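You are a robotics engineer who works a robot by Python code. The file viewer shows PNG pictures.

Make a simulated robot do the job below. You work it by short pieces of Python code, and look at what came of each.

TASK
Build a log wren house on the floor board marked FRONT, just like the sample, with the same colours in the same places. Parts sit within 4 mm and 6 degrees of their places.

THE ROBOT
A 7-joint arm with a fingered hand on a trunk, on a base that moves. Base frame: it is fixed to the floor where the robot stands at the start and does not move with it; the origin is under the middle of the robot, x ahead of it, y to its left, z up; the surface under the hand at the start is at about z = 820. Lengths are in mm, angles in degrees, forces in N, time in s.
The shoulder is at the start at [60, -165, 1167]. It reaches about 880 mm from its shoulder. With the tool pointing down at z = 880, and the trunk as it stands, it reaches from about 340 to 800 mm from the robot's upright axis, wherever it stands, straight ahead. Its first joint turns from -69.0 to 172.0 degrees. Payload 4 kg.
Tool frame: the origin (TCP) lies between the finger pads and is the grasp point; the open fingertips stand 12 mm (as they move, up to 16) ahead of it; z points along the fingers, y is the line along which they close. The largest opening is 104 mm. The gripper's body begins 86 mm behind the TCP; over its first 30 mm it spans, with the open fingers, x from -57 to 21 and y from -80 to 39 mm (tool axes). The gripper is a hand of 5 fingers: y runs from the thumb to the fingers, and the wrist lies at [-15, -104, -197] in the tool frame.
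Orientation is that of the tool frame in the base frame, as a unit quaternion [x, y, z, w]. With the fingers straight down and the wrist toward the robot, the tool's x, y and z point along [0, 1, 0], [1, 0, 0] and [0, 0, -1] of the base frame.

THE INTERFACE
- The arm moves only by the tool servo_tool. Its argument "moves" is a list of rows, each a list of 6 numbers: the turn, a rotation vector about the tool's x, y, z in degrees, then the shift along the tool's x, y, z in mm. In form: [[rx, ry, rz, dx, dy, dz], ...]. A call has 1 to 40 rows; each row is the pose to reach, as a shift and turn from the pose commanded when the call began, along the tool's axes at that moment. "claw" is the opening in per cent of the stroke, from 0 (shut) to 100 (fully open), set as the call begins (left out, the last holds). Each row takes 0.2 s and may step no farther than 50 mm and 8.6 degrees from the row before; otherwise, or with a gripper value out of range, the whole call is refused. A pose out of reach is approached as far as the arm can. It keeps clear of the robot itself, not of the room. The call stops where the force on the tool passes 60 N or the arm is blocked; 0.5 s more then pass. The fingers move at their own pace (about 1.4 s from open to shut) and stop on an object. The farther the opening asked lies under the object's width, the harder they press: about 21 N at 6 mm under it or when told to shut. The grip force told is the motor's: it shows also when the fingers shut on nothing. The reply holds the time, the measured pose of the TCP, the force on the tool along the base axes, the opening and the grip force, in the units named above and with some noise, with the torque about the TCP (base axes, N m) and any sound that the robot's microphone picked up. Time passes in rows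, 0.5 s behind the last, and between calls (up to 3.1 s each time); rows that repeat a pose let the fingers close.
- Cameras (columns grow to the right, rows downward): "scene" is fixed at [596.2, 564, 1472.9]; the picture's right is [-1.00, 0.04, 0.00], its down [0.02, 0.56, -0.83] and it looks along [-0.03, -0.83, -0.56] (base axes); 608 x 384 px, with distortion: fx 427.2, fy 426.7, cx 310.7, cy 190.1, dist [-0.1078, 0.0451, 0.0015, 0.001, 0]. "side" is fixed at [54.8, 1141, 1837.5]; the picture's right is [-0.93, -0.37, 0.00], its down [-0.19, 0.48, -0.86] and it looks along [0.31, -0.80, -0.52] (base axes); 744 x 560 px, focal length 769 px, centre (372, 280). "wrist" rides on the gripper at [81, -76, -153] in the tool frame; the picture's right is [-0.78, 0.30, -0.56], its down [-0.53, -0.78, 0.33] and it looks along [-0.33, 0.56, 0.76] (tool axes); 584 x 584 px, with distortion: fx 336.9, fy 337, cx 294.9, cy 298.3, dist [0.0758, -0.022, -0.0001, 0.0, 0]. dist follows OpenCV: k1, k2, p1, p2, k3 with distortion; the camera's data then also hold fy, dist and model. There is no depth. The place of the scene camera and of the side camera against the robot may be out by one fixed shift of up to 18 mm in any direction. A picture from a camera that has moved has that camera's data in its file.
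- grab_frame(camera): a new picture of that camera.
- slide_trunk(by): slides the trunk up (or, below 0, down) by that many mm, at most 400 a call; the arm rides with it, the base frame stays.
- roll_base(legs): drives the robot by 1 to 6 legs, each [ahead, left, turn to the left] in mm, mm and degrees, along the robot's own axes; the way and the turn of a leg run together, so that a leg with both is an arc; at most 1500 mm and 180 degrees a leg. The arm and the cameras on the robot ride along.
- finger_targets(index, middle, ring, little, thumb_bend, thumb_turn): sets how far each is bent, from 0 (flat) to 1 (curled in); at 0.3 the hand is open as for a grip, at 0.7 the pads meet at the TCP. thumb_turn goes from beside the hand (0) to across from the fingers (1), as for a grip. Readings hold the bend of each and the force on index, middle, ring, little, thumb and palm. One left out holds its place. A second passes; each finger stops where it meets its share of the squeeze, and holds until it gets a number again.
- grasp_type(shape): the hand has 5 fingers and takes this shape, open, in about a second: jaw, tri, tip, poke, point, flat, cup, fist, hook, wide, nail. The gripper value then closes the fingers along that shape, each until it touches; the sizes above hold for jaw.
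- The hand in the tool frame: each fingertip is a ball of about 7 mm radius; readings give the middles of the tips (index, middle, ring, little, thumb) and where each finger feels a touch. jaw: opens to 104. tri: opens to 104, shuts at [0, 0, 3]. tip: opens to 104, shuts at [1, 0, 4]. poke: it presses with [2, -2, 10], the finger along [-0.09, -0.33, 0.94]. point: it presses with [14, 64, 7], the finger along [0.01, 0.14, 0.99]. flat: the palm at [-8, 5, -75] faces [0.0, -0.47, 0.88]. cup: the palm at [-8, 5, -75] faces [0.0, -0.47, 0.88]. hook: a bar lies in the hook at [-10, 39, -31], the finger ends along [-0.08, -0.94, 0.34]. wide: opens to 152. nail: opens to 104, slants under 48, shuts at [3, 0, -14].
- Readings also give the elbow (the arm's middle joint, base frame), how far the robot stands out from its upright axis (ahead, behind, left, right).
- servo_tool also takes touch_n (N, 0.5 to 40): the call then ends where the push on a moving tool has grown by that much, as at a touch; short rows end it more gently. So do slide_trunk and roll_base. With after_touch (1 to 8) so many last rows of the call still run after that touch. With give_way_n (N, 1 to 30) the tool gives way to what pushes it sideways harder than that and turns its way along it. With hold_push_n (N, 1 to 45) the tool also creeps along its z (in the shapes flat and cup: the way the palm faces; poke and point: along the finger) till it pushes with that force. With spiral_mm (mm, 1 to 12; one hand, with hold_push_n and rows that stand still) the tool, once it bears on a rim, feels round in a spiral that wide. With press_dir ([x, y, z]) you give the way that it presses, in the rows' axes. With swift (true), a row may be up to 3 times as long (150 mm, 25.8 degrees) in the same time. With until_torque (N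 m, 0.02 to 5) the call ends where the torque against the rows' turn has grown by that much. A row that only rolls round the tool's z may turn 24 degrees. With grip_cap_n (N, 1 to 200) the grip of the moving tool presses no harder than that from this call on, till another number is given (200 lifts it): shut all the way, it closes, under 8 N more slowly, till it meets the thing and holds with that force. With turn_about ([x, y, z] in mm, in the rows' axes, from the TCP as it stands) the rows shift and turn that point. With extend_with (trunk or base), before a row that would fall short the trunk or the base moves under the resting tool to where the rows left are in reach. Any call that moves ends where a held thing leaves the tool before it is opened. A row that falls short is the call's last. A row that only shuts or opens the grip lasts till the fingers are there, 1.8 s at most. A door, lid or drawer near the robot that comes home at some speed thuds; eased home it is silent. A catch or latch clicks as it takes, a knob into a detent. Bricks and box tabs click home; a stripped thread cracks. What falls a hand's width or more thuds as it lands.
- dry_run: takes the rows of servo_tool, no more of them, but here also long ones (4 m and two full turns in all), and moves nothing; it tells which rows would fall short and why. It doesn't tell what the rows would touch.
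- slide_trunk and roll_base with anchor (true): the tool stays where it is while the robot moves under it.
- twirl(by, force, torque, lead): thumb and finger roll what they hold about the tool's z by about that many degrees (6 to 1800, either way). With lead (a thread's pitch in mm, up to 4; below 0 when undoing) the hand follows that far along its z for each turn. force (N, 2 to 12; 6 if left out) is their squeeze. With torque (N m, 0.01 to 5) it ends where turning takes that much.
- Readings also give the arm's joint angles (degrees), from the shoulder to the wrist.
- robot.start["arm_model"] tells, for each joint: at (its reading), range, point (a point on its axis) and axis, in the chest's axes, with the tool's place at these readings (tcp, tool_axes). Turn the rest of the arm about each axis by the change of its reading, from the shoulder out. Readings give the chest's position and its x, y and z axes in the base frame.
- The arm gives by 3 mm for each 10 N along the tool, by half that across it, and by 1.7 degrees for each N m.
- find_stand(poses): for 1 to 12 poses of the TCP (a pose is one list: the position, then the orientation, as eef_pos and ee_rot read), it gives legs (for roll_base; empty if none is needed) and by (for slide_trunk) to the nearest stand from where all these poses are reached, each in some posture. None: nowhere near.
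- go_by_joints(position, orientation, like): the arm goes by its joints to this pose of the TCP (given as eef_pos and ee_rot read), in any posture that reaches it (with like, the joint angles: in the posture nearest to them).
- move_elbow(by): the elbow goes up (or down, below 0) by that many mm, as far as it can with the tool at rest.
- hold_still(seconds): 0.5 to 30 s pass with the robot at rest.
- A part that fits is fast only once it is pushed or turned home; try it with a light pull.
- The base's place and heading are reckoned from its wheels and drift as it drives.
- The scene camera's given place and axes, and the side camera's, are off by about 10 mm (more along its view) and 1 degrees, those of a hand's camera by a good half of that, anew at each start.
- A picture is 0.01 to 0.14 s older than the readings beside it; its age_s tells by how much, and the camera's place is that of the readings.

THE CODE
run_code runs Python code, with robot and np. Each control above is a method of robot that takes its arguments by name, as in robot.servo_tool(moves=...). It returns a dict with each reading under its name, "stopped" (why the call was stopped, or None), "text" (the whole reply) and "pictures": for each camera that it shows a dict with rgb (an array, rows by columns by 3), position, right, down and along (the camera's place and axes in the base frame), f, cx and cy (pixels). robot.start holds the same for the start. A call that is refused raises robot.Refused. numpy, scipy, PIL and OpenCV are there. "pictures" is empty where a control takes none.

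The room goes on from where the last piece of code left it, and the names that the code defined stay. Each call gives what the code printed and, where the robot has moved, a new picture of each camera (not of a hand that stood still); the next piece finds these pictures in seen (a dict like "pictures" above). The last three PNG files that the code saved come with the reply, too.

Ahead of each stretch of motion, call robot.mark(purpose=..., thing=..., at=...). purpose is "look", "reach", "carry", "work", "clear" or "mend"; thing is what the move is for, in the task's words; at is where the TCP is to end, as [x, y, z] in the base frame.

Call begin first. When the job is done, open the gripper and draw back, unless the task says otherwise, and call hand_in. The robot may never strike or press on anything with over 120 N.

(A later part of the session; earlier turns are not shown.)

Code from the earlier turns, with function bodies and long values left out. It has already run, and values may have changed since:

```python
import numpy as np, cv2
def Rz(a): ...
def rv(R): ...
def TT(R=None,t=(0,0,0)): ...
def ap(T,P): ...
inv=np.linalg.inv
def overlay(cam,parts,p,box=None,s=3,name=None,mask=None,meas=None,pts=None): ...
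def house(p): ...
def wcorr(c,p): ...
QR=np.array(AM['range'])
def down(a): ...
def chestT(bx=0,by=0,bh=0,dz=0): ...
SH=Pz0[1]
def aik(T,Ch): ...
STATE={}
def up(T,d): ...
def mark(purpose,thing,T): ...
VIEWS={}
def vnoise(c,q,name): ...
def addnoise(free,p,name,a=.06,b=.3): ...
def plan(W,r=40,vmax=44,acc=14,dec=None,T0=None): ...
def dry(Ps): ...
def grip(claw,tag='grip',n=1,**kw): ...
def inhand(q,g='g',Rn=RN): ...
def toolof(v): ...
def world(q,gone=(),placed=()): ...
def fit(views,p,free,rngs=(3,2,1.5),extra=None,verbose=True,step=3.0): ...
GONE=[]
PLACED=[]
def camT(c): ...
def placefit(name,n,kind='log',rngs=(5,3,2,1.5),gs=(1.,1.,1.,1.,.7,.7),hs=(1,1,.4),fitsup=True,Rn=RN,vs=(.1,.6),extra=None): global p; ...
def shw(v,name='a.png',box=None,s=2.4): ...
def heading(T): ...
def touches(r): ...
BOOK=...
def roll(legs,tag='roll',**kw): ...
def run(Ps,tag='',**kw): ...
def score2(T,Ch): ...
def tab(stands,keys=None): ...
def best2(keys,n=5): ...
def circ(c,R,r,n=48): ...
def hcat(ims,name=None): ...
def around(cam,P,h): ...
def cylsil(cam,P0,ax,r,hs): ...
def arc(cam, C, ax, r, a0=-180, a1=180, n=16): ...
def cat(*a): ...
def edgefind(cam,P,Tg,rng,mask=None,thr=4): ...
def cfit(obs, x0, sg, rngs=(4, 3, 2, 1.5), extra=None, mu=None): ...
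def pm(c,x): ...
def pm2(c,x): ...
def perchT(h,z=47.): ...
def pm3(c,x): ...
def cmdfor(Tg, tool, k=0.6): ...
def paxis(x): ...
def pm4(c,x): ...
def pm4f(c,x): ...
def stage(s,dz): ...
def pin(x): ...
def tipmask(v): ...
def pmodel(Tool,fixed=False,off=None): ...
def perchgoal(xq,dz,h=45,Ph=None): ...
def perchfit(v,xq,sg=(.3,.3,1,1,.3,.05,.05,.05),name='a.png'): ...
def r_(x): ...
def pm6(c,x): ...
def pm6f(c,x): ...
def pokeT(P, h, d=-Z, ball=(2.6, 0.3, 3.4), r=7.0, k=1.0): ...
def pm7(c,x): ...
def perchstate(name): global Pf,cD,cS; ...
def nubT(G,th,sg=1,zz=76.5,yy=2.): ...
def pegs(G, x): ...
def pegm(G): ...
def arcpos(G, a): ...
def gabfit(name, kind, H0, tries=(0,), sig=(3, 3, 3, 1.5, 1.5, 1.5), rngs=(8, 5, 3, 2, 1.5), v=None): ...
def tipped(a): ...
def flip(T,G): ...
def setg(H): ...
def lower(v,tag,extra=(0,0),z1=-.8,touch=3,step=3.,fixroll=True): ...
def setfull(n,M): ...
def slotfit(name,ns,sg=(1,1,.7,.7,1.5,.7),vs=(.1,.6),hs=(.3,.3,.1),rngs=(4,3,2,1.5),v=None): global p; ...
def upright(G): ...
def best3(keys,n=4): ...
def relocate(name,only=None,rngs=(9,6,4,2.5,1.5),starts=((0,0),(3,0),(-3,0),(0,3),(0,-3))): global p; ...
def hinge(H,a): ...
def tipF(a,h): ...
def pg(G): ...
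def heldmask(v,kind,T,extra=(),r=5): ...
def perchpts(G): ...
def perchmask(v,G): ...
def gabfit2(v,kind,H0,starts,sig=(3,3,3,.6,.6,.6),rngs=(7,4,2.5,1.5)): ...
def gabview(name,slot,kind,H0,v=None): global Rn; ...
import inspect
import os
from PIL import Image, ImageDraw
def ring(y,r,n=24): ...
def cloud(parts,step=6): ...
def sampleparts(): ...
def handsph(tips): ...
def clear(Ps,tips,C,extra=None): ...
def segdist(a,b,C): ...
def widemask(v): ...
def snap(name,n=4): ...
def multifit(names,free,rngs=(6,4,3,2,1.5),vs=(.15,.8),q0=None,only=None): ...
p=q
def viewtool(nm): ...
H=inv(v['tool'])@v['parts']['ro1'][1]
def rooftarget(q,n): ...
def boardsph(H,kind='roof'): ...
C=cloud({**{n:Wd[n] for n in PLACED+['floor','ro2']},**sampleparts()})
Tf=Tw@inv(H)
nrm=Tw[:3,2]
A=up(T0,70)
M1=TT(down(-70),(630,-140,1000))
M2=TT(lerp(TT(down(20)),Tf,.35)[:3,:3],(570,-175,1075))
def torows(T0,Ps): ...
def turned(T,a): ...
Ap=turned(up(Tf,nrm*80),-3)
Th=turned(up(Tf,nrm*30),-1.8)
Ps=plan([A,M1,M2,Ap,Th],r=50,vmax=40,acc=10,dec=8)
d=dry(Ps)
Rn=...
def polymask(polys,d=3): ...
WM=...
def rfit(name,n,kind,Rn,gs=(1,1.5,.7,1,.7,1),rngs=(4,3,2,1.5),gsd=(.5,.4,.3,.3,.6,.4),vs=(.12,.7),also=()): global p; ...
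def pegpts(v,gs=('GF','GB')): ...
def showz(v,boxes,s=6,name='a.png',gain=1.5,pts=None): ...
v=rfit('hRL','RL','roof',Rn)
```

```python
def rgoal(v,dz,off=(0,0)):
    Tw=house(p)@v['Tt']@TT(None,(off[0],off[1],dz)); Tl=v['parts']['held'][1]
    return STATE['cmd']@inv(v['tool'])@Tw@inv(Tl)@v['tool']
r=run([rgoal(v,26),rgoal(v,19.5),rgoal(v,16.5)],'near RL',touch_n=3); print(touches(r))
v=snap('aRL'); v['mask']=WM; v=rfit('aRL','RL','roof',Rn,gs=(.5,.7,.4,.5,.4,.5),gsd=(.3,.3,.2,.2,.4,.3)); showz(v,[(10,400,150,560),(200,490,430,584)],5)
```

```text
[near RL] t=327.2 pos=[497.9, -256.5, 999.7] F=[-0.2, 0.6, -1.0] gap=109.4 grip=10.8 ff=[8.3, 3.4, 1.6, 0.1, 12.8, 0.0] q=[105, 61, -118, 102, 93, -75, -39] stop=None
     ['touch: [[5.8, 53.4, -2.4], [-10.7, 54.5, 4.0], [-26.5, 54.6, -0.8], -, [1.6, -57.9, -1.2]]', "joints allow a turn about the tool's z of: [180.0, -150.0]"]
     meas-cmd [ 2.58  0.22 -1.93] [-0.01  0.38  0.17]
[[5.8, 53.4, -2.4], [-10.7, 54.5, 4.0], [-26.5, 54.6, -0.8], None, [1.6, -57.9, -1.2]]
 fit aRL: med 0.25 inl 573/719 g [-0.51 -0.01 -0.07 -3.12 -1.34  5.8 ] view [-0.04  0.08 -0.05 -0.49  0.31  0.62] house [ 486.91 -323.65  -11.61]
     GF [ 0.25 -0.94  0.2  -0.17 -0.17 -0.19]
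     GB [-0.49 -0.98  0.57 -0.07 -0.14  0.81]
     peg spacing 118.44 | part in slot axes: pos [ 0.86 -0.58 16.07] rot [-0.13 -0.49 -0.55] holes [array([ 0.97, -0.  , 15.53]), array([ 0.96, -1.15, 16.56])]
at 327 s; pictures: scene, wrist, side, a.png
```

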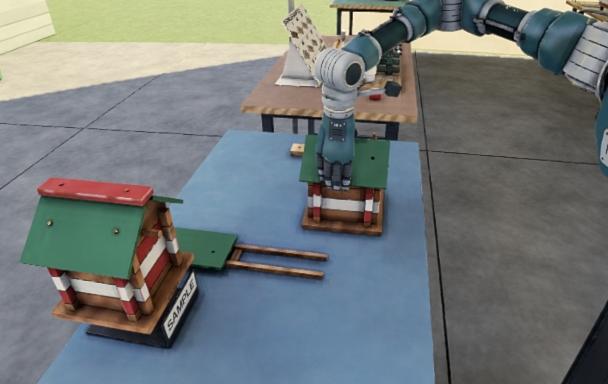

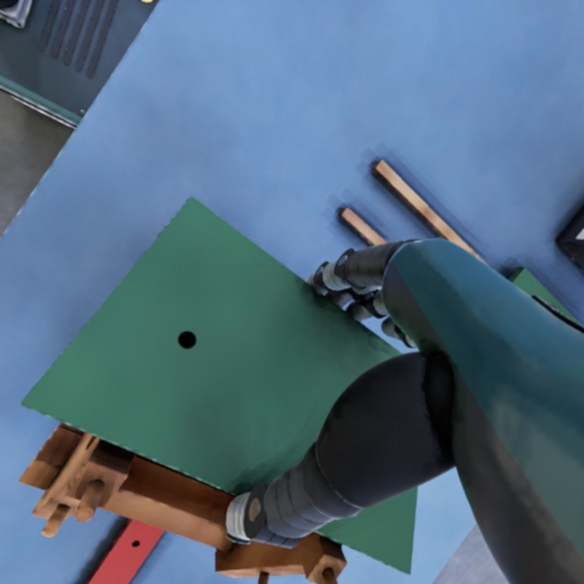

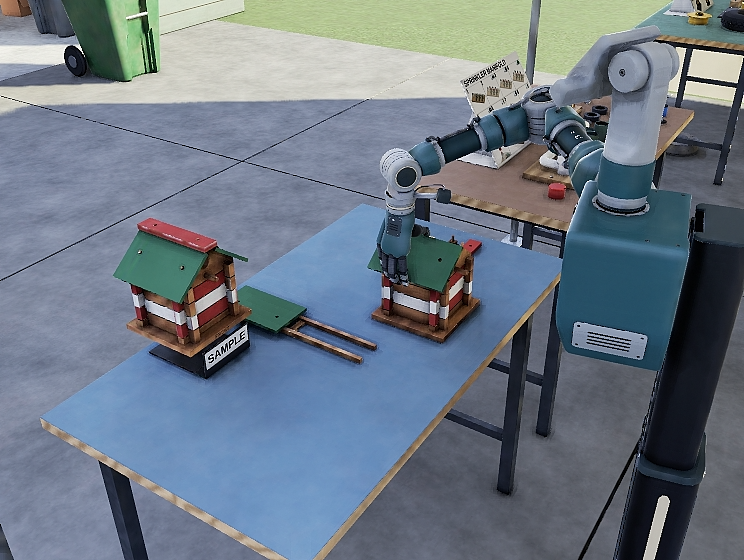

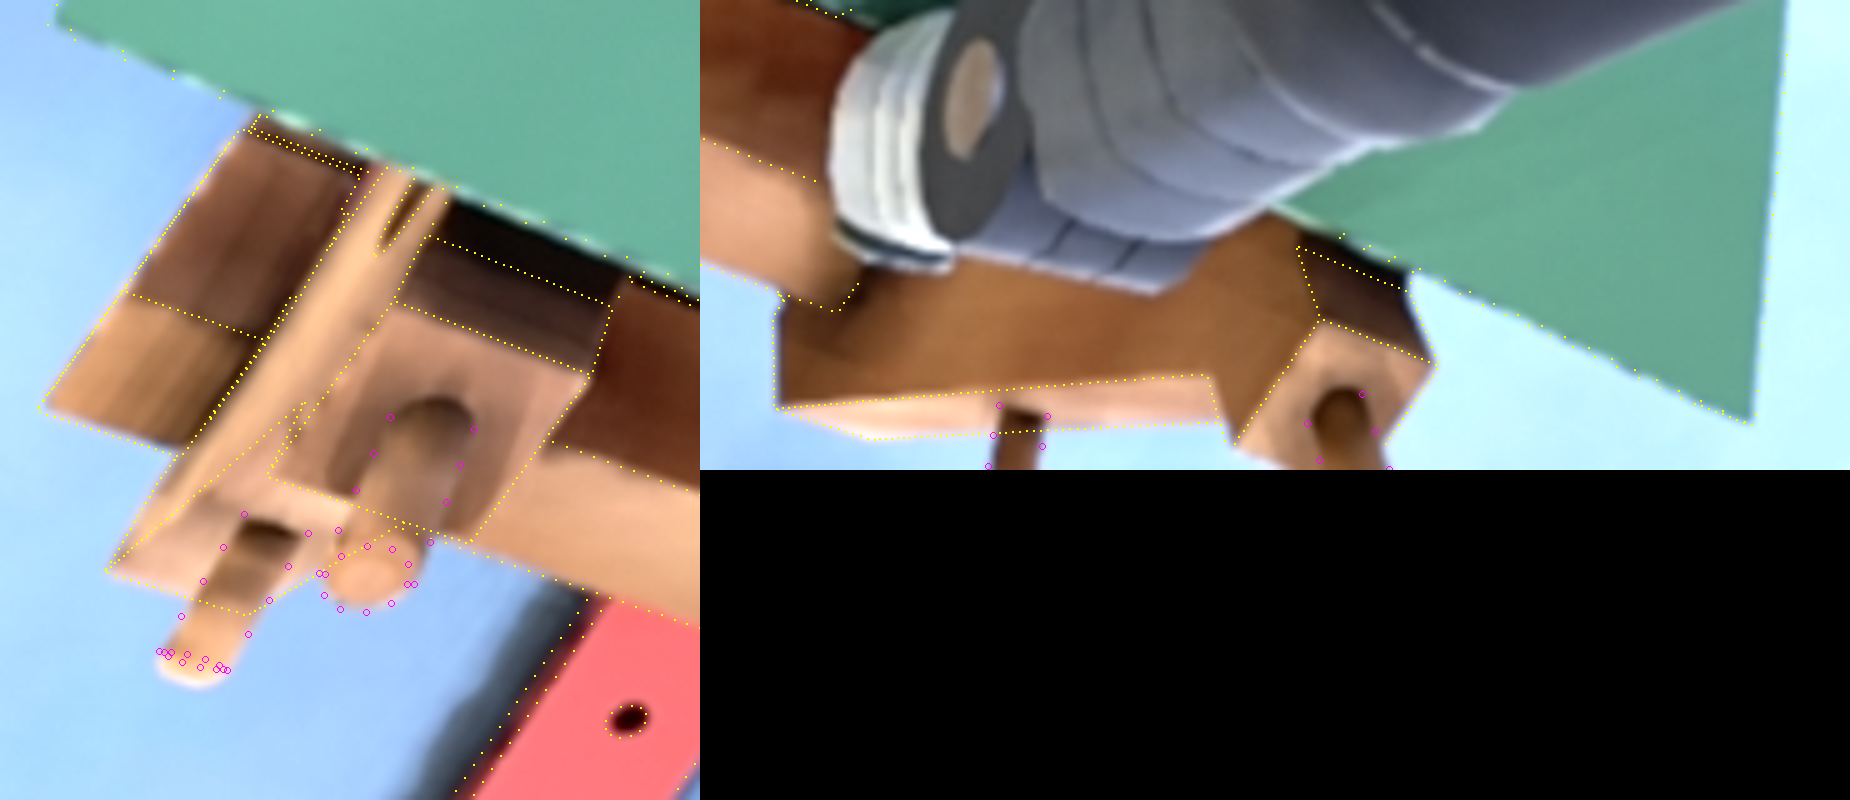

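```python
r=run([rgoal(v,z) for z in(15.5,14.5,13,11.5,9.5,6.5,3.5,1,-.5)],'seat RL',touch_n=2.5); print(touches(r))
v=snap('sRL'); v['mask']=WM; v=rfit('sRL','RL','roof',Rn,gs=(1,1.5,.6,.7,.5,.8),gsd=(.4,.4,.2,.3,.6,.4)); showz(v,[(10,400,150,560),(200,490,430,584),(165,320,210,365)],4.5)
```

```text
[seat RL] t=329.4 pos=[495.8, -266.8, 987.5] F=[0.6, 0.6, -0.3] gap=109.5 grip=10.7 ff=[7.1, 3.2, 1.5, 0.1, 11.4, 0.0] q=[104, 62, -118, 102, 91, -74, -41] stop=None
     ['touch: [[5.8, 52.6, -3.0], [-10.1, 53.9, 4.4], [-26.7, 54.2, -2.1], -, [-1.4, -58.4, -0.3]]', "joints allow a turn about the tool's z of: [180.0, -150.0]"]
     meas-cmd [ 1.73  0.54 -1.4 ] [ 0.08 -0.05  0.56]
[[5.8, 52.6, -3.0], [-10.1, 53.9, 4.4], [-26.7, 54.2, -2.1], None, [-1.4, -58.4, -0.3]]
 fit sRL: med 0.27 inl 483/643 g [-0.72  0.16 -0.85 -3.62 -2.22  5.91] view [-0.09  0.02 -0.06 -0.52 -0.17  1.13] house [ 486.97 -323.63  -11.6 ]
     GF [ 0.24 -1.02  0.2  -0.23 -0.33 -0.24]
     GB [-0.67 -1.11  0.53 -0.04 -0.37  0.77]
     peg spacing 118.2 | part in slot axes: pos [-0.06  0.46 -0.55] rot [-0.43  0.17  0.66] holes [array([-0.18, -0.23, -0.45]), array([-0.19,  1.14, -0.82])]
at 330 s; pictures: scene, wrist, side, a.png
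```

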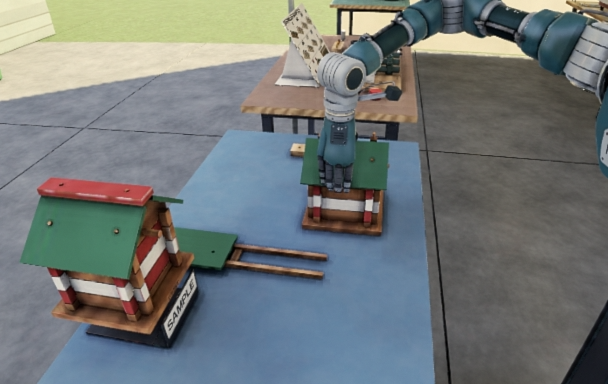

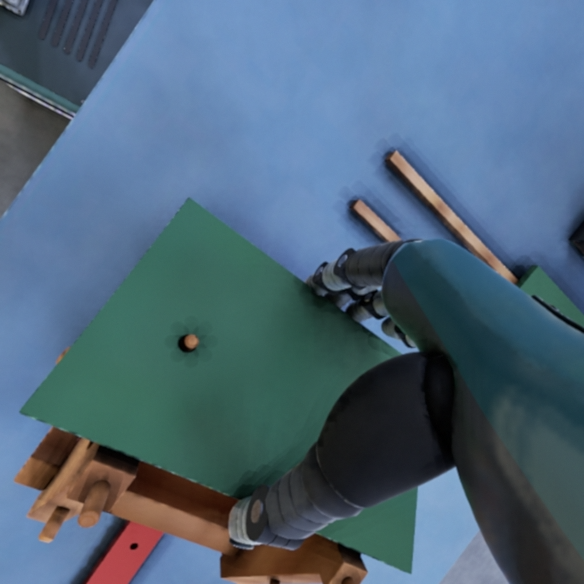

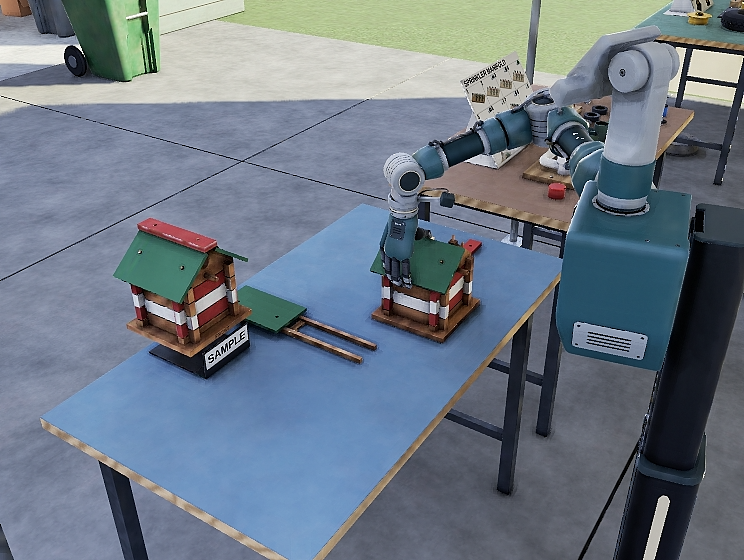

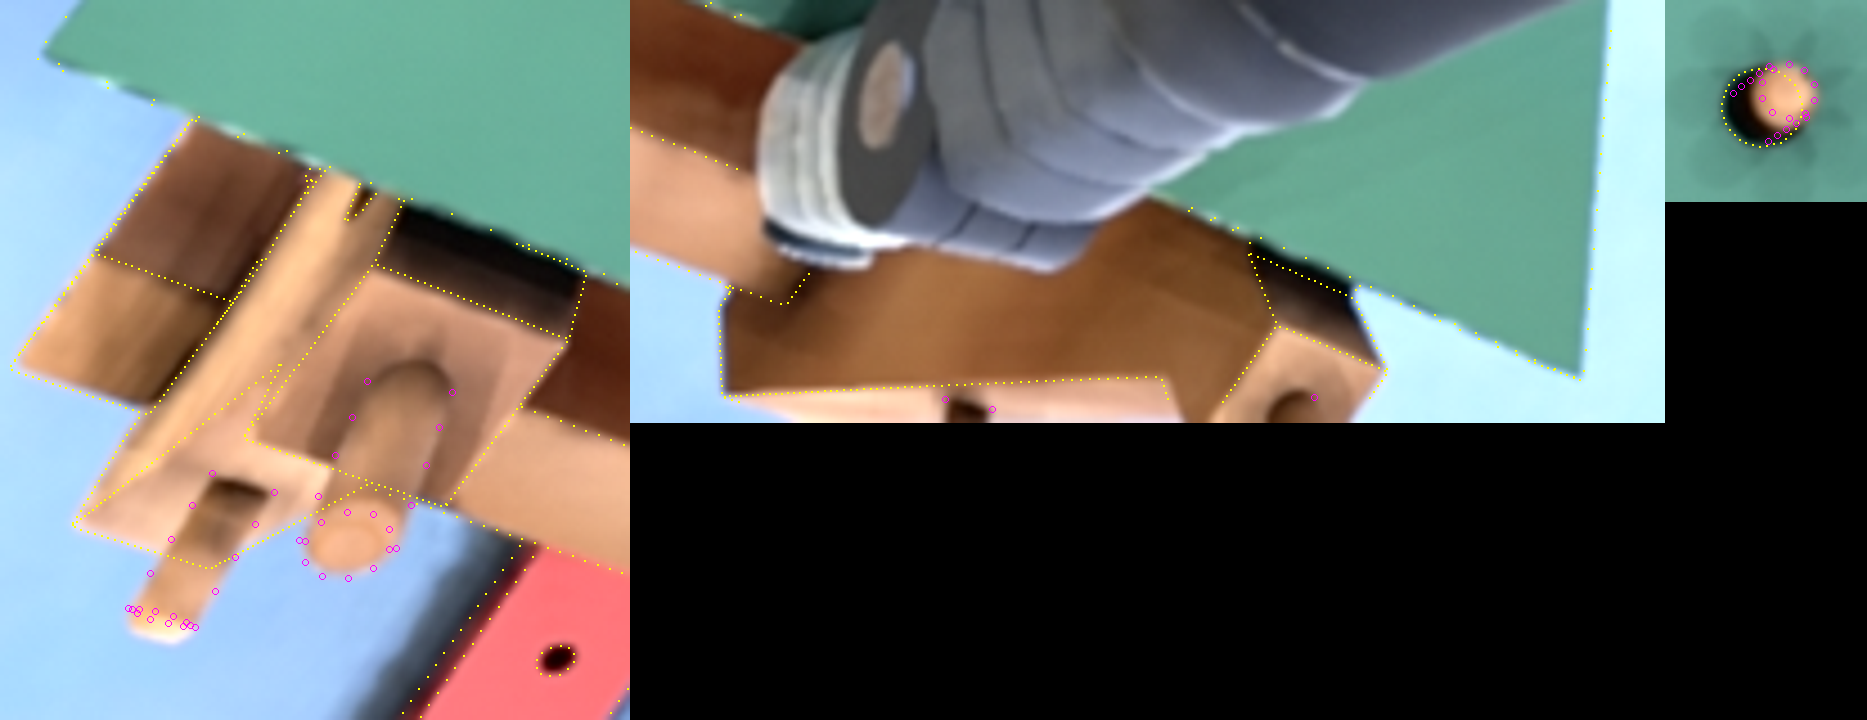

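```python
nrm=(house(p)@v['Tt'])[:3,2]
mark('clear','first roof board',up(STATE['cmd'],nrm*60))
r=grip(128/152*100,'open',2); print(r['fingertips'],r['finger_gap'])
setfull('RL',v['M']); PLACED.append('RL')
v=slotfit('oRL',['RL','GF','GB'],sg=(.8,.8,.7,.7,.6,.6)); shw(v,'a.png',(0,150,450,584),2.5)
r=STATE['r']; print(r['robot x, y, heading'],r['chest position'],r['stands out'])
```

```text
[open] t=330.9 pos=[495.8, -267.1, 987.6] F=[0.1, 1.4, -0.8] gap=127.3 grip=0.0 ff=[0.0, 0.1, 0.1, 0.1, 0.0, 0.0] q=[104, 62, -118, 102, 91, -74, -41] stop=None
     ['mean force: [0.01, 0.31, 0.0]', "joints allow a turn about the tool's z of: [180.0, -150.0]"]
     meas-cmd [ 1.73  0.24 -1.3 ] [ 0.08 -0.05  0.56]
[[5.3, 70.4, -3.9], [-9.8, 70.8, -3.6], [-26.2, 70.8, -7.7], [-42.5, 66.1, -25.8], [-0.7, -71.1, -4.9]] 127.3
 fit oRL med 0.27 inl 427 / 572 house [ 486.99 -323.42  -11.59]
    RL [-0.65 -1.02 -0.75  0.04 -0.11  0.09] sd [0.22 0.33 0.44 0.49 0.23 0.15]
    GF [ 0.18 -1.24  0.04 -0.14 -0.34 -0.25] sd [0.33 0.47 0.51 0.12 0.28 0.26]
    GB [-0.78 -1.14  0.49  0.02 -0.38  0.67] sd [0.64 0.6  0.6  0.58 0.59 0.47]
[31.0, 68.9, -0.4] [33.3, 60.9, 1271.6] [542.0, 240.0, 240.0, 538.0]
at 331 s; pictures: scene, wrist, side, a.png
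```

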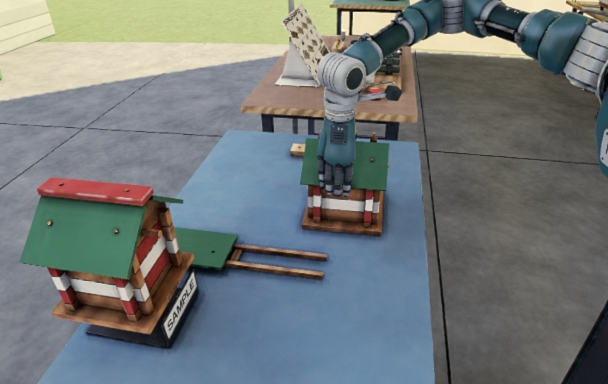

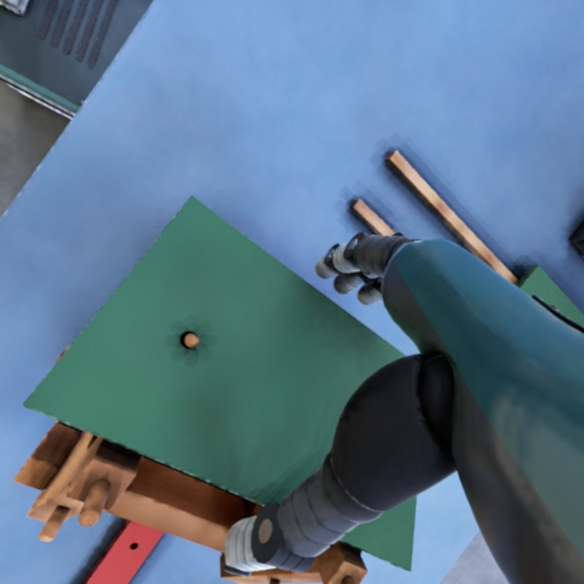

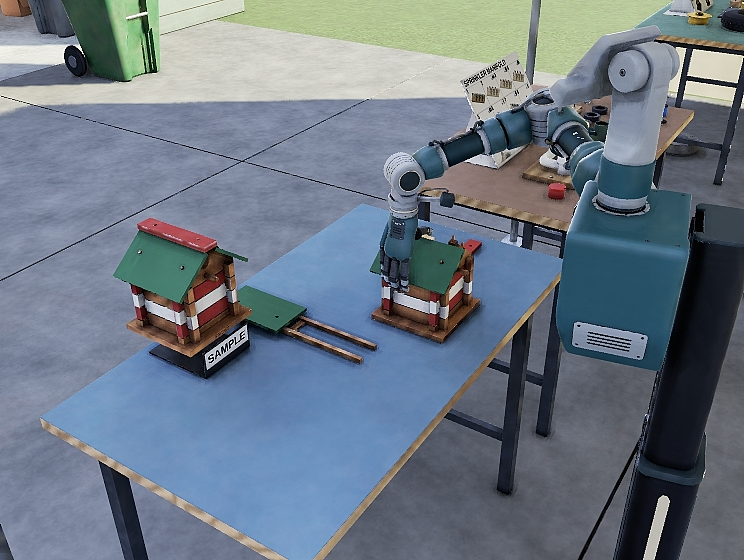

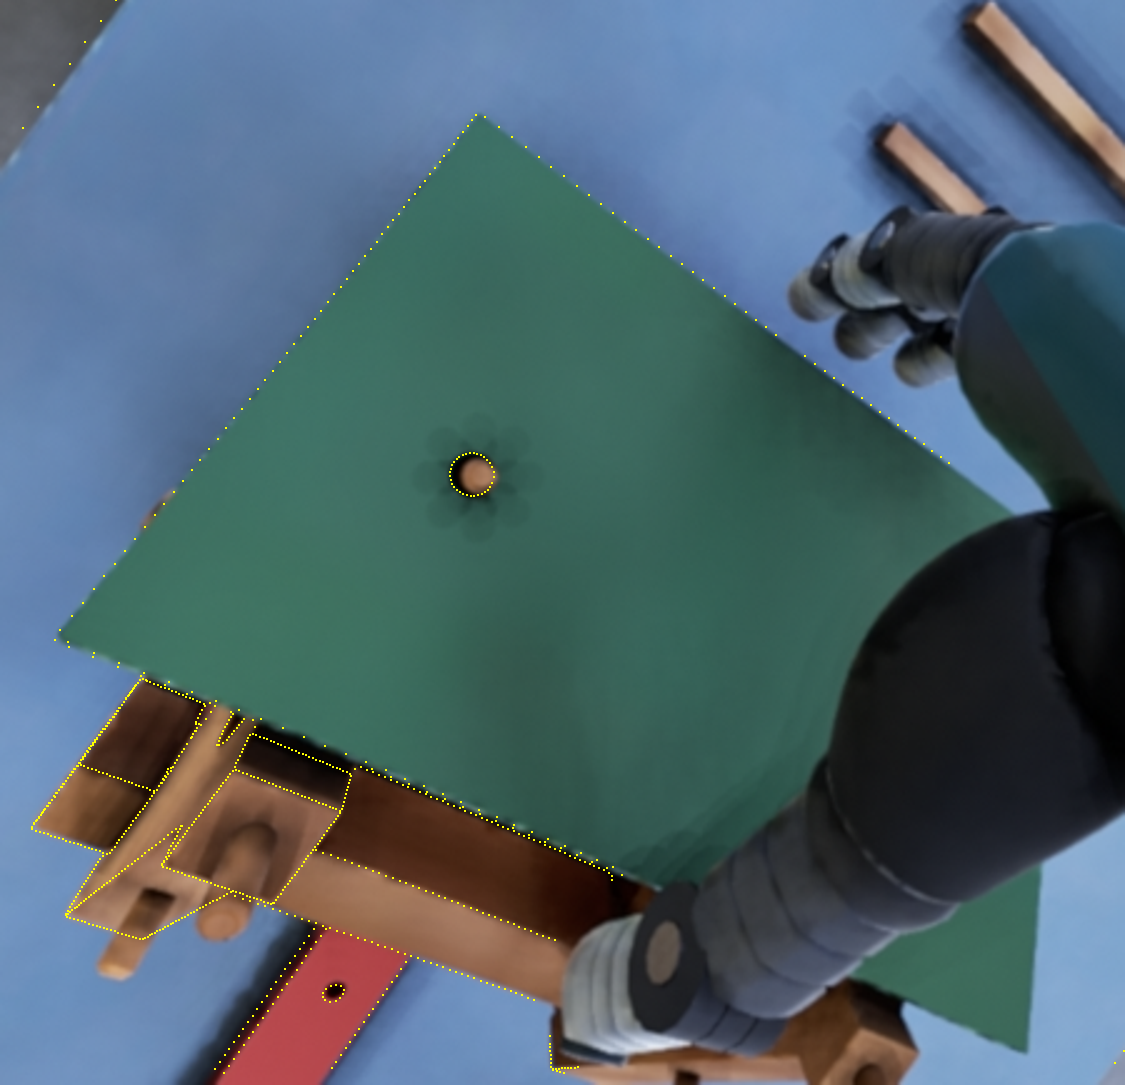

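```python
Wd=world(p,GONE,PLACED); Hs=house(p)
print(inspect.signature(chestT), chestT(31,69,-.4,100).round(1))
def Hroof(dx): return inv(TT(down(90),(dx,0,5)))     # board in the tool frame, fingers on the hole-near edge
TRR=Hs@rooftarget(p,'RR')[0]; TCAP=Hs@rooftarget(p,'CAP')[0]
def keys(dx):
    H2=Hroof(dx); Tp=Wd['ro2'][1]@inv(H2); Tf=TRR@inv(H2)
    Tc=TT(down(p['capa']+90),(p['capx'],p['capy'],p['zt']+10)); Tcp=TT(down(p['ha']+90),ap(TCAP,(0,0,10)))
    return dict(pick=Tp,pickup=up(Tp,120),over=TT(down(78),ap(Hs,(120,0,290))),RRh=up(Tf,TRR[:3,2]*70),RR=Tf,cap=Tc,capup=up(Tc,200),capp=Tcp,capph=up(Tcp,60))
K=keys(-12); print(list(K)); res=[]
for bx in(100,130,160,190):
    for by in(40,0,-40,-80,-120):
        for bh in(-12,0,12):
            for dz in(-50,0,50,100):
                m=[score2(T,chestT(bx,by,bh,dz))[0] for T in K.values()]; res.append((min(m),bx,by,bh,dz,np.round(m).astype(int)))
res.sort(key=lambda a:-a[0])
for a in res[:14]: print(round(a[0]),a[1:5],a[5])
print()
for a in [a for a in res if a[3]==0 and a[4]==100][:6]: print(round(a[0]),a[1:5],a[5])
print()
for a in [a for a in res if a[1]<=160][:8]: print(round(a[0]),a[1:5],a[5])
Cs=cloud(sampleparts()); tips=STATE['r']['fingertips']
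for dx in(0,-12,-25,-40): print(dx,clear([up(keys(dx)['pick'],z) for z in(0,30,60,100,150,200)],tips,Cs))
```

```text
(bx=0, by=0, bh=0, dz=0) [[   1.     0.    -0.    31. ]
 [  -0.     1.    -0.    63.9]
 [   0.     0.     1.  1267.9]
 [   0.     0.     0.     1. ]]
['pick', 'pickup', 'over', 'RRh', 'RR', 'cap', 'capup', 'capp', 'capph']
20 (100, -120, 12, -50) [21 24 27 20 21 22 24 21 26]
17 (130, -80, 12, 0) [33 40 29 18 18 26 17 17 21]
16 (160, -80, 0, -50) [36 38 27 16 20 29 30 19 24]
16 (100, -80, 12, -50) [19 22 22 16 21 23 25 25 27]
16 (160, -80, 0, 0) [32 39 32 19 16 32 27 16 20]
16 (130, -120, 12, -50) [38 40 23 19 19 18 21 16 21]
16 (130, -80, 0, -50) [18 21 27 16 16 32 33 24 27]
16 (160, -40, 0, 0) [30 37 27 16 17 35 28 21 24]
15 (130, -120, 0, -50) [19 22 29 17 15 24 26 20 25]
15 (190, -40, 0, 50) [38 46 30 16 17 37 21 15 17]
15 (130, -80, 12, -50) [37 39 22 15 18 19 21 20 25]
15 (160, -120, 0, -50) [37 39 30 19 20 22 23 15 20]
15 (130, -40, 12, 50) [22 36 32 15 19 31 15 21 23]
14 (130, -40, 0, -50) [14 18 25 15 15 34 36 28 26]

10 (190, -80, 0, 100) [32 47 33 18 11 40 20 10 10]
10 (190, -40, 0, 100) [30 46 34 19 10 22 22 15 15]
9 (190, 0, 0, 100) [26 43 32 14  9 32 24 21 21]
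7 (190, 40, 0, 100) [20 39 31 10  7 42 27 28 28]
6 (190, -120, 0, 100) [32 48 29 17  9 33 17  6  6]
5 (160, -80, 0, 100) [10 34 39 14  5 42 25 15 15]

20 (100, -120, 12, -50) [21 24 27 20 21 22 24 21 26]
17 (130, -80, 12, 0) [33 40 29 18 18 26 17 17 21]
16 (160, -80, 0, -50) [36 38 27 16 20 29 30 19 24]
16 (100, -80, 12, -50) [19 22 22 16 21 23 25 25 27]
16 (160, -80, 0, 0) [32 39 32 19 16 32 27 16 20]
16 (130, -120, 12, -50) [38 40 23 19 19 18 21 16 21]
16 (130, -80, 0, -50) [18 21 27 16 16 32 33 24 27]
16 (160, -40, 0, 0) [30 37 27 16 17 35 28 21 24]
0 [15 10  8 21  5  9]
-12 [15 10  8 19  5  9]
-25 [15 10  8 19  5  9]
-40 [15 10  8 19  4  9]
at 331 s; pictures: none, as the robot has not moved
```

```python
Wd=world(p,GONE,PLACED); C=cloud({**{n:Wd[n] for n in PLACED+['floor','ro2']},**sampleparts()}); tips=STATE['r']['fingertips']
T0=STATE['cmd']; D=np.array([130,-130,0.])
Tpost=TT(down(77.4),ap(Hs,(255,165,0))); Tpost[2,3]=1085
Tpre=up(Tpost,-D); A=up(T0,nrm*55)
Ps=plan([A,Tpre],r=45); print(len(Ps),dry(Ps)); print(Tpre[:3,3],Tpost[:3,3]); print(clear(Ps,tips,C))
print(clear([up(Tpre,D*s) for s in np.linspace(0,1,11)],tips,C), clear([up(Tpost,-z) for z in(0,25,50,75,100)],tips,C))
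print(score2(Tpre,chestT(31,69,-.4,100)))
for k,T in keys(-10).items(): print(k,score2(T,chestT(161,-61,-.4,0)))
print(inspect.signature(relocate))
```

```text
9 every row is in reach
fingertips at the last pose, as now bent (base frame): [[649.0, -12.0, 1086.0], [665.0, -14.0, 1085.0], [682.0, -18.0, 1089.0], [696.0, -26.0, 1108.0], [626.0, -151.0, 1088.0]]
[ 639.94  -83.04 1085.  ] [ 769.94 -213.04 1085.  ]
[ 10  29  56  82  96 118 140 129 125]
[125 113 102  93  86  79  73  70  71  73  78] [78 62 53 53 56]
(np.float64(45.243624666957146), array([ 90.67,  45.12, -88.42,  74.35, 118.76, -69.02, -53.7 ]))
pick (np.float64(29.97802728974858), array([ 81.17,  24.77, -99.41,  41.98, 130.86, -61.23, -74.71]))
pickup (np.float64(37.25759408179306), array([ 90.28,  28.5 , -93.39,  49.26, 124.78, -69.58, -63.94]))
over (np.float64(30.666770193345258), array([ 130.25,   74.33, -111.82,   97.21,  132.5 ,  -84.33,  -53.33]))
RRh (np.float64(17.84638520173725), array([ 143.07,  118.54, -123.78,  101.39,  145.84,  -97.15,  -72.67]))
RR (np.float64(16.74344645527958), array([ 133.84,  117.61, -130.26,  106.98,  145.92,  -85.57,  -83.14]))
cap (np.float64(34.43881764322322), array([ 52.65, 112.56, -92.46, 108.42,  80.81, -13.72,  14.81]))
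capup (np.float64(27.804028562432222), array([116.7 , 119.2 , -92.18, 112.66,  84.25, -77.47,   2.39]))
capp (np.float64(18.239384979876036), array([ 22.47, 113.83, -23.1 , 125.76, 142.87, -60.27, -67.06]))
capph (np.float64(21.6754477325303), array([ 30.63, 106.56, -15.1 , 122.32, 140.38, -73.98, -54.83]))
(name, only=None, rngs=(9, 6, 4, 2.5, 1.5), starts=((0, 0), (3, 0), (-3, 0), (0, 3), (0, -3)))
at 331 s; pictures: scene, wrist, side
```

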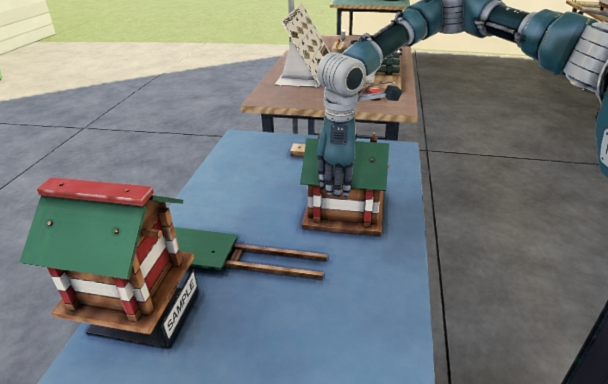

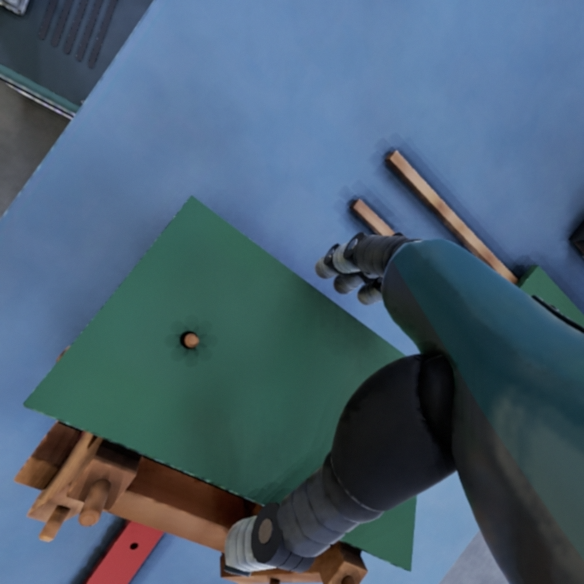

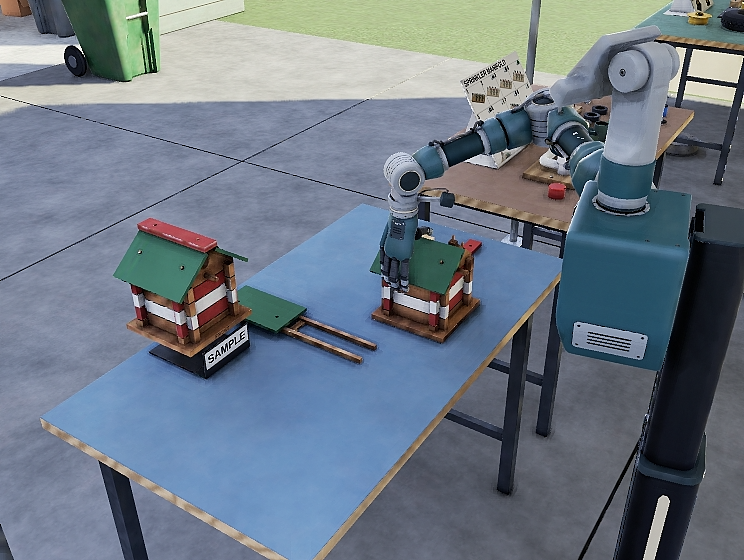

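```python
Ch_=cloud({n:Wd[n] for n in PLACED})
def armclear(T,Ch,C_):
    Q,el,d=aik(T,Ch); m=np.minimum(Q-QR[:,0],QR[:,1]-Q).min(1); ok=(m>0)&(Q[:,5]<0)&(Q[:,2]<20)&(Q[:,0]>0)
    sh=ap(Ch,SH); wr=ap(T,(-15,-104,-197))
    return [(Q[i].round().astype(int).tolist(),el[i].round().astype(int).tolist(),round(m[i]),round(min(segdist(sh,el[i],C_),segdist(el[i],wr,C_)))) for i in np.where(ok)[0]]
for st in[(161,-61,-.4,0),(185,-50,-.4,50)]:
    for k in('pick','RR','cap','capp'):
        print(st,k); o=armclear(keys(-10)[k],chestT(*st),Ch_)
        for a in o[::max(1,len(o)//5)]: print('   ',a)
```

```text
(161, -61, -0.4, 0) pick
    ([57, 5, -1, 42, 40, -93, -77], [516, -258, 1002], 22, 25)
    ([90, 22, -125, 42, 158, -56, -83], [541, -338, 1153], 6, 99)
    ([81, 25, -99, 42, 131, -61, -75], [531, -352, 1115], 33, 66)
    ([72, 24, -73, 42, 107, -69, -70], [523, -350, 1074], 40, 28)
    ([64, 20, -48, 42, 84, -78, -69], [517, -330, 1038], 37, 10)
    ([59, 13, -24, 42, 62, -86, -72], [514, -298, 1013], 29, 15)
(161, -61, -0.4, 0) RR
    ([91, 108, -105, 107, 162, -77, -101], [129, -554, 1159], 2, 217)
    ([116, 112, -121, 107, 154, -81, -92], [121, -547, 1107], 10, 217)
    ([134, 118, -130, 107, 146, -86, -83], [122, -533, 1056], 17, 212)
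    ([147, 124, -134, 107, 139, -92, -75], [133, -514, 1008], 13, 201)
    ([158, 131, -136, 107, 133, -99, -68], [153, -491, 964], 11, 185)
    ([168, 137, -135, 107, 127, -106, -62], [181, -465, 928], 2, 165)
(161, -61, -0.4, 0) cap
    ([17, 115, -71, 108, -48, -2, 153], [187, -544, 1286], 19, 211)
    ([53, 113, -92, 108, 81, -14, 15], [128, -548, 1232], 34, 211)
    ([87, 116, -113, 108, 78, -28, 7], [86, -539, 1165], 31, 211)
    ([113, 123, -124, 108, 73, -43, 1], [65, -520, 1090], 23, 211)
    ([132, 131, -128, 108, 67, -57, -6], [68, -490, 1016], 16, 208)
    ([147, 140, -128, 108, 61, -71, -13], [93, -454, 949], 7, 198)
(161, -61, -0.4, 0) capp
    ([11, 128, -22, 126, 160, -52, -84], [197, -500, 1370], 4, 221)
    ([18, 119, -22, 126, 148, -57, -72], [187, -529, 1319], 16, 221)
    ([28, 109, -26, 126, 138, -64, -62], [184, -551, 1264], 18, 221)
    ([51, 100, -42, 126, 130, -72, -54], [190, -563, 1206], 18, 221)
    ([123, 97, -107, 126, 124, -80, -47], [203, -566, 1148], 18, 221)
(185, -50, -0.4, 50) pick
    ([50, 6, 0, 47, 41, -92, -79], [515, -253, 1016], 23, 33)
    ([86, 25, -126, 47, 158, -50, -86], [557, -345, 1184], 6, 129)
    ([77, 28, -100, 47, 130, -56, -76], [542, -361, 1142], 34, 93)
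    ([66, 28, -73, 47, 106, -65, -71], [529, -357, 1097], 45, 51)
    ([57, 23, -47, 47, 84, -74, -70], [518, -336, 1057], 41, 12)
    ([52, 15, -23, 47, 62, -84, -73], [514, -299, 1028], 31, 17)
(185, -50, -0.4, 50) RR
    ([92, 110, -115, 105, 161, -78, -110], [145, -541, 1203], 3, 217)
    ([113, 114, -127, 105, 152, -82, -101], [131, -530, 1154], 12, 217)
    ([129, 120, -133, 105, 145, -87, -92], [126, -514, 1105], 14, 214)
    ([141, 127, -135, 105, 138, -93, -85], [131, -494, 1057], 12, 204)
    ([151, 133, -135, 105, 131, -100, -78], [145, -469, 1014], 12, 189)
    ([160, 140, -134, 105, 126, -107, -72], [168, -443, 976], 7, 168)
(185, -50, -0.4, 50) cap
    ([0, 111, -67, 104, -81, -14, -172], [249, -540, 1320], 0, 211)
    ([67, 111, -111, 104, 81, -10, 9], [144, -539, 1248], 36, 211)
    ([97, 118, -127, 104, 79, -24, 0], [101, -523, 1186], 20, 211)
    ([117, 126, -132, 104, 74, -38, -7], [79, -496, 1117], 15, 211)
    ([133, 136, -132, 104, 68, -52, -14], [79, -461, 1048], 11, 206)
    ([146, 145, -129, 104, 61, -65, -21], [103, -421, 986], 2, 192)
(185, -50, -0.4, 50) capp
    ([11, 127, -32, 129, 158, -46, -91], [220, -495, 1411], 6, 221)
    ([22, 118, -36, 129, 144, -52, -78], [199, -521, 1361], 15, 221)
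    ([39, 110, -45, 129, 134, -59, -68], [187, -540, 1305], 15, 221)
    ([69, 104, -68, 129, 126, -67, -60], [182, -549, 1245], 15, 221)
    ([113, 104, -106, 129, 119, -77, -54], [186, -549, 1185], 15, 221)
    ([147, 109, -132, 129, 114, -87, -49], [199, -540, 1127], 15, 219)
    ([165, 117, -143, 129, 110, -97, -45], [219, -522, 1073], 4, 200)
at 331 s; pictures: none, as the robot has not moved
```

```python
Cs_=Ch_[::7]; K=keys(-15)
def ev(T,Ch,lo=-128,hi=-80):
    Q,el,d=aik(T,Ch)
    if len(Q)==0: return -99,0
    m=np.minimum(Q-QR[:,0],QR[:,1]-Q); m[:,3]=np.minimum(m[:,3],Q[:,3]-12); m=m.min(1); ok=(m>0)&(Q[:,5]<0)&(Q[:,2]<hi)&(Q[:,2]>lo)&(Q[:,0]>0)
    if not ok.any(): return -50,0
    sh=ap(Ch,SH); wr=ap(T,(-15,-104,-197)); I=np.where(ok)[0]; I=I[[el[I,2].argmin(),el[I,2].argmax()]]
    return round(m[ok].max()),round(min(min(segdist(sh,el[i],Cs_),segdist(el[i],wr,Cs_)) for i in I))
res=[]
for bx in(130,160,190,215):
    for by in(110,70,30,-10,-50,-90):
        for bh in(-12,0,12):
            pk=[(dz,)+ev(K['pick'],chestT(bx,by,bh,dz)) for dz in(50,100,150,200)]
            pk=[a for a in pk if a[1]>=12 and a[2]>=105]
            if not pk: continue
            rr=[(min(score2(K[k],chestT(bx,by,bh,dz))[0] for k in('RR','RRh')),dz) for dz in(-50,0,50,100,150)]
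            res.append((max(rr)[0],bx,by,bh,pk,[round(a[0]) for a in rr]))
res.sort(key=lambda a:-a[0])
for a in res[:22]: print(a[1:4],'pick',a[4],'RR@-50..150',a[5])
```

```text
(190, -90, 0) pick [(150, 21, 116)] RR@-50..150 [16, 18, 16, 11, 2]
(215, -90, 0) pick [(100, 44, 108), (150, 34, 119), (200, 19, 135)] RR@-50..150 [15, 17, 18, 12, 3]
(160, -50, 12) pick [(100, 32, 105), (150, 19, 125)] RR@-50..150 [11, 14, 15, 17, 11]
(130, -50, 12) pick [(100, 12, 107)] RR@-50..150 [12, 15, 16, 16, 10]
(190, -50, 0) pick [(150, 18, 115)] RR@-50..150 [12, 15, 16, 10, 4]
(215, -50, 0) pick [(150, 33, 119), (200, 17, 140)] RR@-50..150 [11, 14, 16, 13, 6]
(160, -90, 12) pick [(150, 22, 121)] RR@-50..150 [14, 14, 14, 15, 9]
(160, -10, 12) pick [(100, 29, 110), (150, 13, 131)] RR@-50..150 [8, 10, 12, 14, 13]
(190, -10, 0) pick [(150, 13, 125)] RR@-50..150 [10, 12, 14, 10, 6]
(215, 30, -12) pick [(100, 18, 107)] RR@-50..150 [7, 9, 4, 1, 14]
(215, -10, 12) pick [(100, 44, 114), (150, 40, 131), (200, 30, 148)] RR@-50..150 [5, 7, 10, 12, 14]
(190, -10, 12) pick [(100, 40, 110), (150, 32, 129), (200, 16, 151)] RR@-50..150 [7, 8, 11, 13, 14]
(215, -10, 0) pick [(150, 30, 115)] RR@-50..150 [9, 10, 13, 13, 7]
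(215, -50, 12) pick [(50, 51, 105), (100, 49, 117), (150, 45, 130), (200, 34, 145)] RR@-50..150 [7, 9, 10, 11, 13]
(190, -50, 12) pick [(100, 45, 110), (150, 36, 125), (200, 21, 144)] RR@-50..150 [9, 12, 12, 13, 13]
(190, -90, 12) pick [(100, 47, 113), (150, 38, 125), (200, 24, 140)] RR@-50..150 [10, 10, 11, 12, 10]
(215, -90, -12) pick [(150, 12, 115)] RR@-50..150 [12, 11, 7, 3, 2]
(215, -90, 12) pick [(50, 50, 123), (100, 48, 133), (150, 44, 142), (200, 36, 144)] RR@-50..150 [7, 8, 8, 10, 11]
(215, 30, 0) pick [(150, 25, 124)] RR@-50..150 [4, 7, 9, 11, 6]
(160, 30, 12) pick [(100, 23, 114)] RR@-50..150 [4, 6, 8, 9, 10]
(130, 30, 12) pick [(50, 13, 109)] RR@-50..150 [5, 7, 9, 10, 10]
(215, 30, 12) pick [(100, 38, 116), (150, 35, 135), (200, 25, 155)] RR@-50..150 [2, 4, 6, 8, 10]
at 331 s; pictures: none, as the robot has not moved
```

```python
res=[]
for bx in(145,160,175,190):
    for by in(-35,-55,-75):
        for bh in(6,10,14,18):
            for dz in(100,120):
                Ch=chestT(bx,by,bh,dz); pk=ev(K['pick'],Ch)
                if pk[0]<15 or pk[1]<100: continue
                m=[round(score2(K[k],Ch)[0]) for k in('over','RRh','RR','cap','capup','capp','capph')]
                res.append((min(m),(bx,by,bh,dz),pk,m))
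res.sort(key=lambda a:-a[0]-(a[2][1]-100)*.1)
for a in res[:14]: print(a)
print(ev(keys(-15)['pick'],chestT(160,-50,12,100),-128,-95))
for a in armclear(K['pick'],chestT(160,-50,12,100),Ch_)[::2]: print(a)
```

```text
(16, (145, -35, 10, 100), (19, 107), [36, 17, 16, 22, 16, 20, 20])
(15, (145, -35, 14, 120), (20, 113), [37, 16, 17, 16, 15, 20, 20])
(14, (160, -35, 14, 120), (29, 116), [37, 16, 16, 15, 14, 18, 18])
(14, (145, -35, 18, 120), (26, 115), [35, 14, 14, 17, 15, 20, 19])
(15, (145, -55, 10, 100), (21, 103), [37, 19, 16, 19, 15, 18, 18])
(14, (160, -35, 10, 120), (24, 113), [38, 18, 14, 15, 16, 19, 18])
(13, (160, -35, 18, 120), (33, 122), [35, 13, 13, 16, 15, 18, 17])
(14, (175, -35, 10, 120), (32, 112), [38, 17, 15, 14, 14, 17, 16])
(15, (190, -35, 6, 100), (38, 100), [35, 16, 17, 21, 15, 15, 15])
(13, (190, -35, 14, 120), (41, 120), [34, 13, 14, 13, 13, 15, 14])
(13, (175, -35, 14, 120), (36, 117), [37, 15, 16, 14, 13, 16, 16])
(14, (160, -35, 10, 100), (29, 104), [36, 17, 17, 21, 14, 18, 18])
(13, (190, -35, 10, 120), (39, 113), [35, 16, 16, 13, 13, 15, 14])
(14, (145, -75, 10, 100), (23, 101), [38, 18, 15, 25, 14, 15, 15])
(27, 121)
([44, 20, 0, 44, 51, -85, -81], [509, -263, 1053], 30, 52)
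([45, 16, 11, 44, 40, -88, -85], [511, -241, 1050], 27, 60)
([79, 38, -122, 44, 158, -49, -91], [559, -331, 1201], 6, 140)
([74, 39, -107, 44, 144, -51, -86], [551, -340, 1183], 20, 126)
([68, 40, -92, 44, 130, -54, -82], [542, -345, 1163], 34, 108)
([62, 40, -78, 44, 117, -58, -78], [534, -345, 1143], 42, 89)
([57, 38, -63, 44, 105, -63, -77], [526, -340, 1123], 42, 70)
([53, 36, -49, 44, 94, -67, -76], [520, -332, 1103], 42, 54)
([49, 33, -36, 44, 83, -72, -76], [515, -319, 1086], 42, 43)
([46, 29, -23, 44, 72, -76, -77], [511, -302, 1072], 39, 43)
([45, 25, -12, 44, 61, -81, -79], [509, -283, 1060], 34, 47)
at 331 s; pictures: none, as the robot has not moved
```

```python
B0=TT(Rz(-.4),(31,68.9,0)); B1=TT(Rz(11),(155,-42,0))
Tpost=TT(down(77.4),ap(Hs,(250,160,0))); Tpost[2,3]=1020
Tpre=B0@inv(B1)@Tpost; A=up(T0,nrm*55)
leg=Rz(-5.7)@(inv(B0)@B1)[:3,3]; leg=[round(leg[0],1),round(leg[1],1),11.4]; print(leg,Tpre[:3,3],heading(Tpre))
def arcB(s):
    th=leg[2]*s; return B0@TT(Rz(th),Rz(th/2)@np.array([leg[0]*s,leg[1]*s,0]))
def linB(s): return B0@TT(Rz(leg[2]*s),np.array([leg[0]*s,leg[1]*s,0]))
Ps=plan([A,Tpre],r=45); d=dry(Ps); print(len(Ps),d.splitlines()[0]); c0_=clear(Ps,tips,C); print(c0_)
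c1=clear([arcB(s)@inv(B0)@Tpre for s in np.linspace(0,1,11)],tips,C); c2=clear([linB(s)@inv(B0)@Tpre for s in np.linspace(0,1,11)],tips,C); print(c1,c2)
print(ev(Tpre,chestT(31,69,-.4,100)),ev(Tpost,chestT(155,-42,11,100)))
if d.startswith('every row') and min(c1.min(),c2.min())>40 and c0_[1:].min()>20:
    r=run(Ps,'off RL'); print(r['elbow'])
    vA=snap('offRL')
```

```text
[np.float64(113.2), np.float64(-121.9), 11.4] [ 593.45 -222.96 1020.  ] 66.0
9 every row is in reach
[10 28 46 39 32 27 23 19 18]
[18 17 21 33 49 66 83 83 73 64 57] [18 17 20 32 47 62 79 91 83 76 71]
(46, 188) (46, 216)
at 331 s; pictures: scene, wrist, side
```

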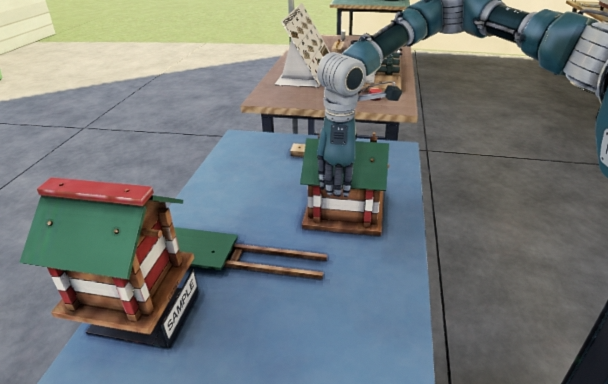

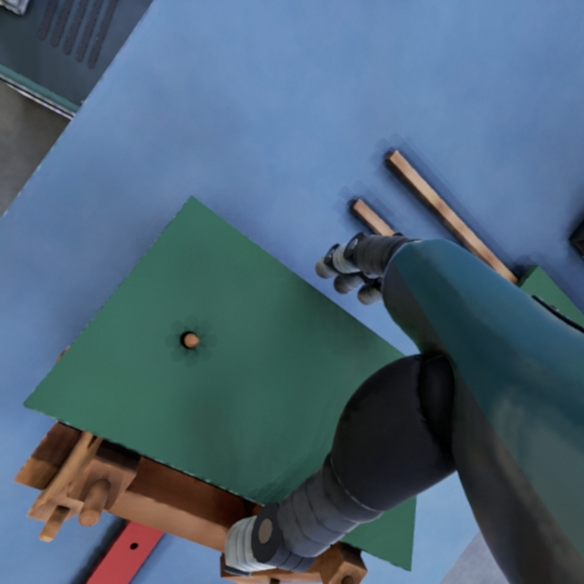

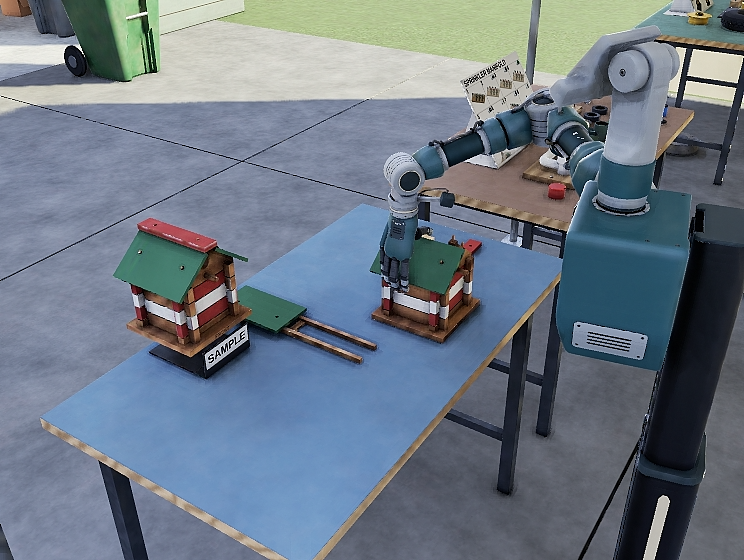

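```python
Tpost[2,3]=1075; Tpre=B0@inv(B1)@Tpost
Ps=plan([A,Tpre],r=45); d=dry(Ps); print(len(Ps),d.splitlines()[0]); c0_=clear(Ps,tips,C); print(c0_)
c1=clear([arcB(s)@inv(B0)@Tpre for s in np.linspace(0,1,11)],tips,C); c2=clear([linB(s)@inv(B0)@Tpre for s in np.linspace(0,1,11)],tips,C); print(c1,c2)
if d.startswith('every row') and min(c1.min(),c2.min())>40 and c0_[1:].min()>20:
    r=run(Ps,'off RL'); print(r['elbow'])
    vA=snap('offRL')
    mark('reach','second roof board',K['pick'])
    r=roll([[float(a) for a in leg]]); print(r['elbow'])
    vB=snap('postroll')
```

```text
9 every row is in reach
[10 28 52 55 53 51 52 54 55]
[ 55  60  62  69  80  92 107  98  90  83  75] [ 55  60  62  68  78  89 102 105  98  93  88]
[off RL] t=333.2 pos=[595.5, -222.1, 1072.5] F=[0.2, 0.3, 0.6] gap=126.8 grip=0.0 ff=[0.0, 0.0, 0.0, 0.0, 0.0, 0.0] q=[99, 64, -102, 83, 124, -63, -57] stop=None
     ["joints allow a turn about the tool's z of: [220.0, -120.0]"]
     meas-cmd [ 2.05  0.86 -2.5 ] [-0.11  0.02  0.35]
[253.1, -398.5, 1291.8]
[roll] t=335.1 pos=[764.5, -216.8, 1073.3] F=[0.2, 0.2, -0.4] gap=126.8 grip=0.1 ff=[0.0, 0.0, 0.1, 0.0, 0.1, 0.1] q=[99, 64, -102, 82, 124, -63, -57] stop=None
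    base [154.5, -46.4, 10.8] chest [158.3, -51.0, 1270.7]
[464.0, -454.6, 1291.8]
at 335 s; pictures: scene, wrist, side
```

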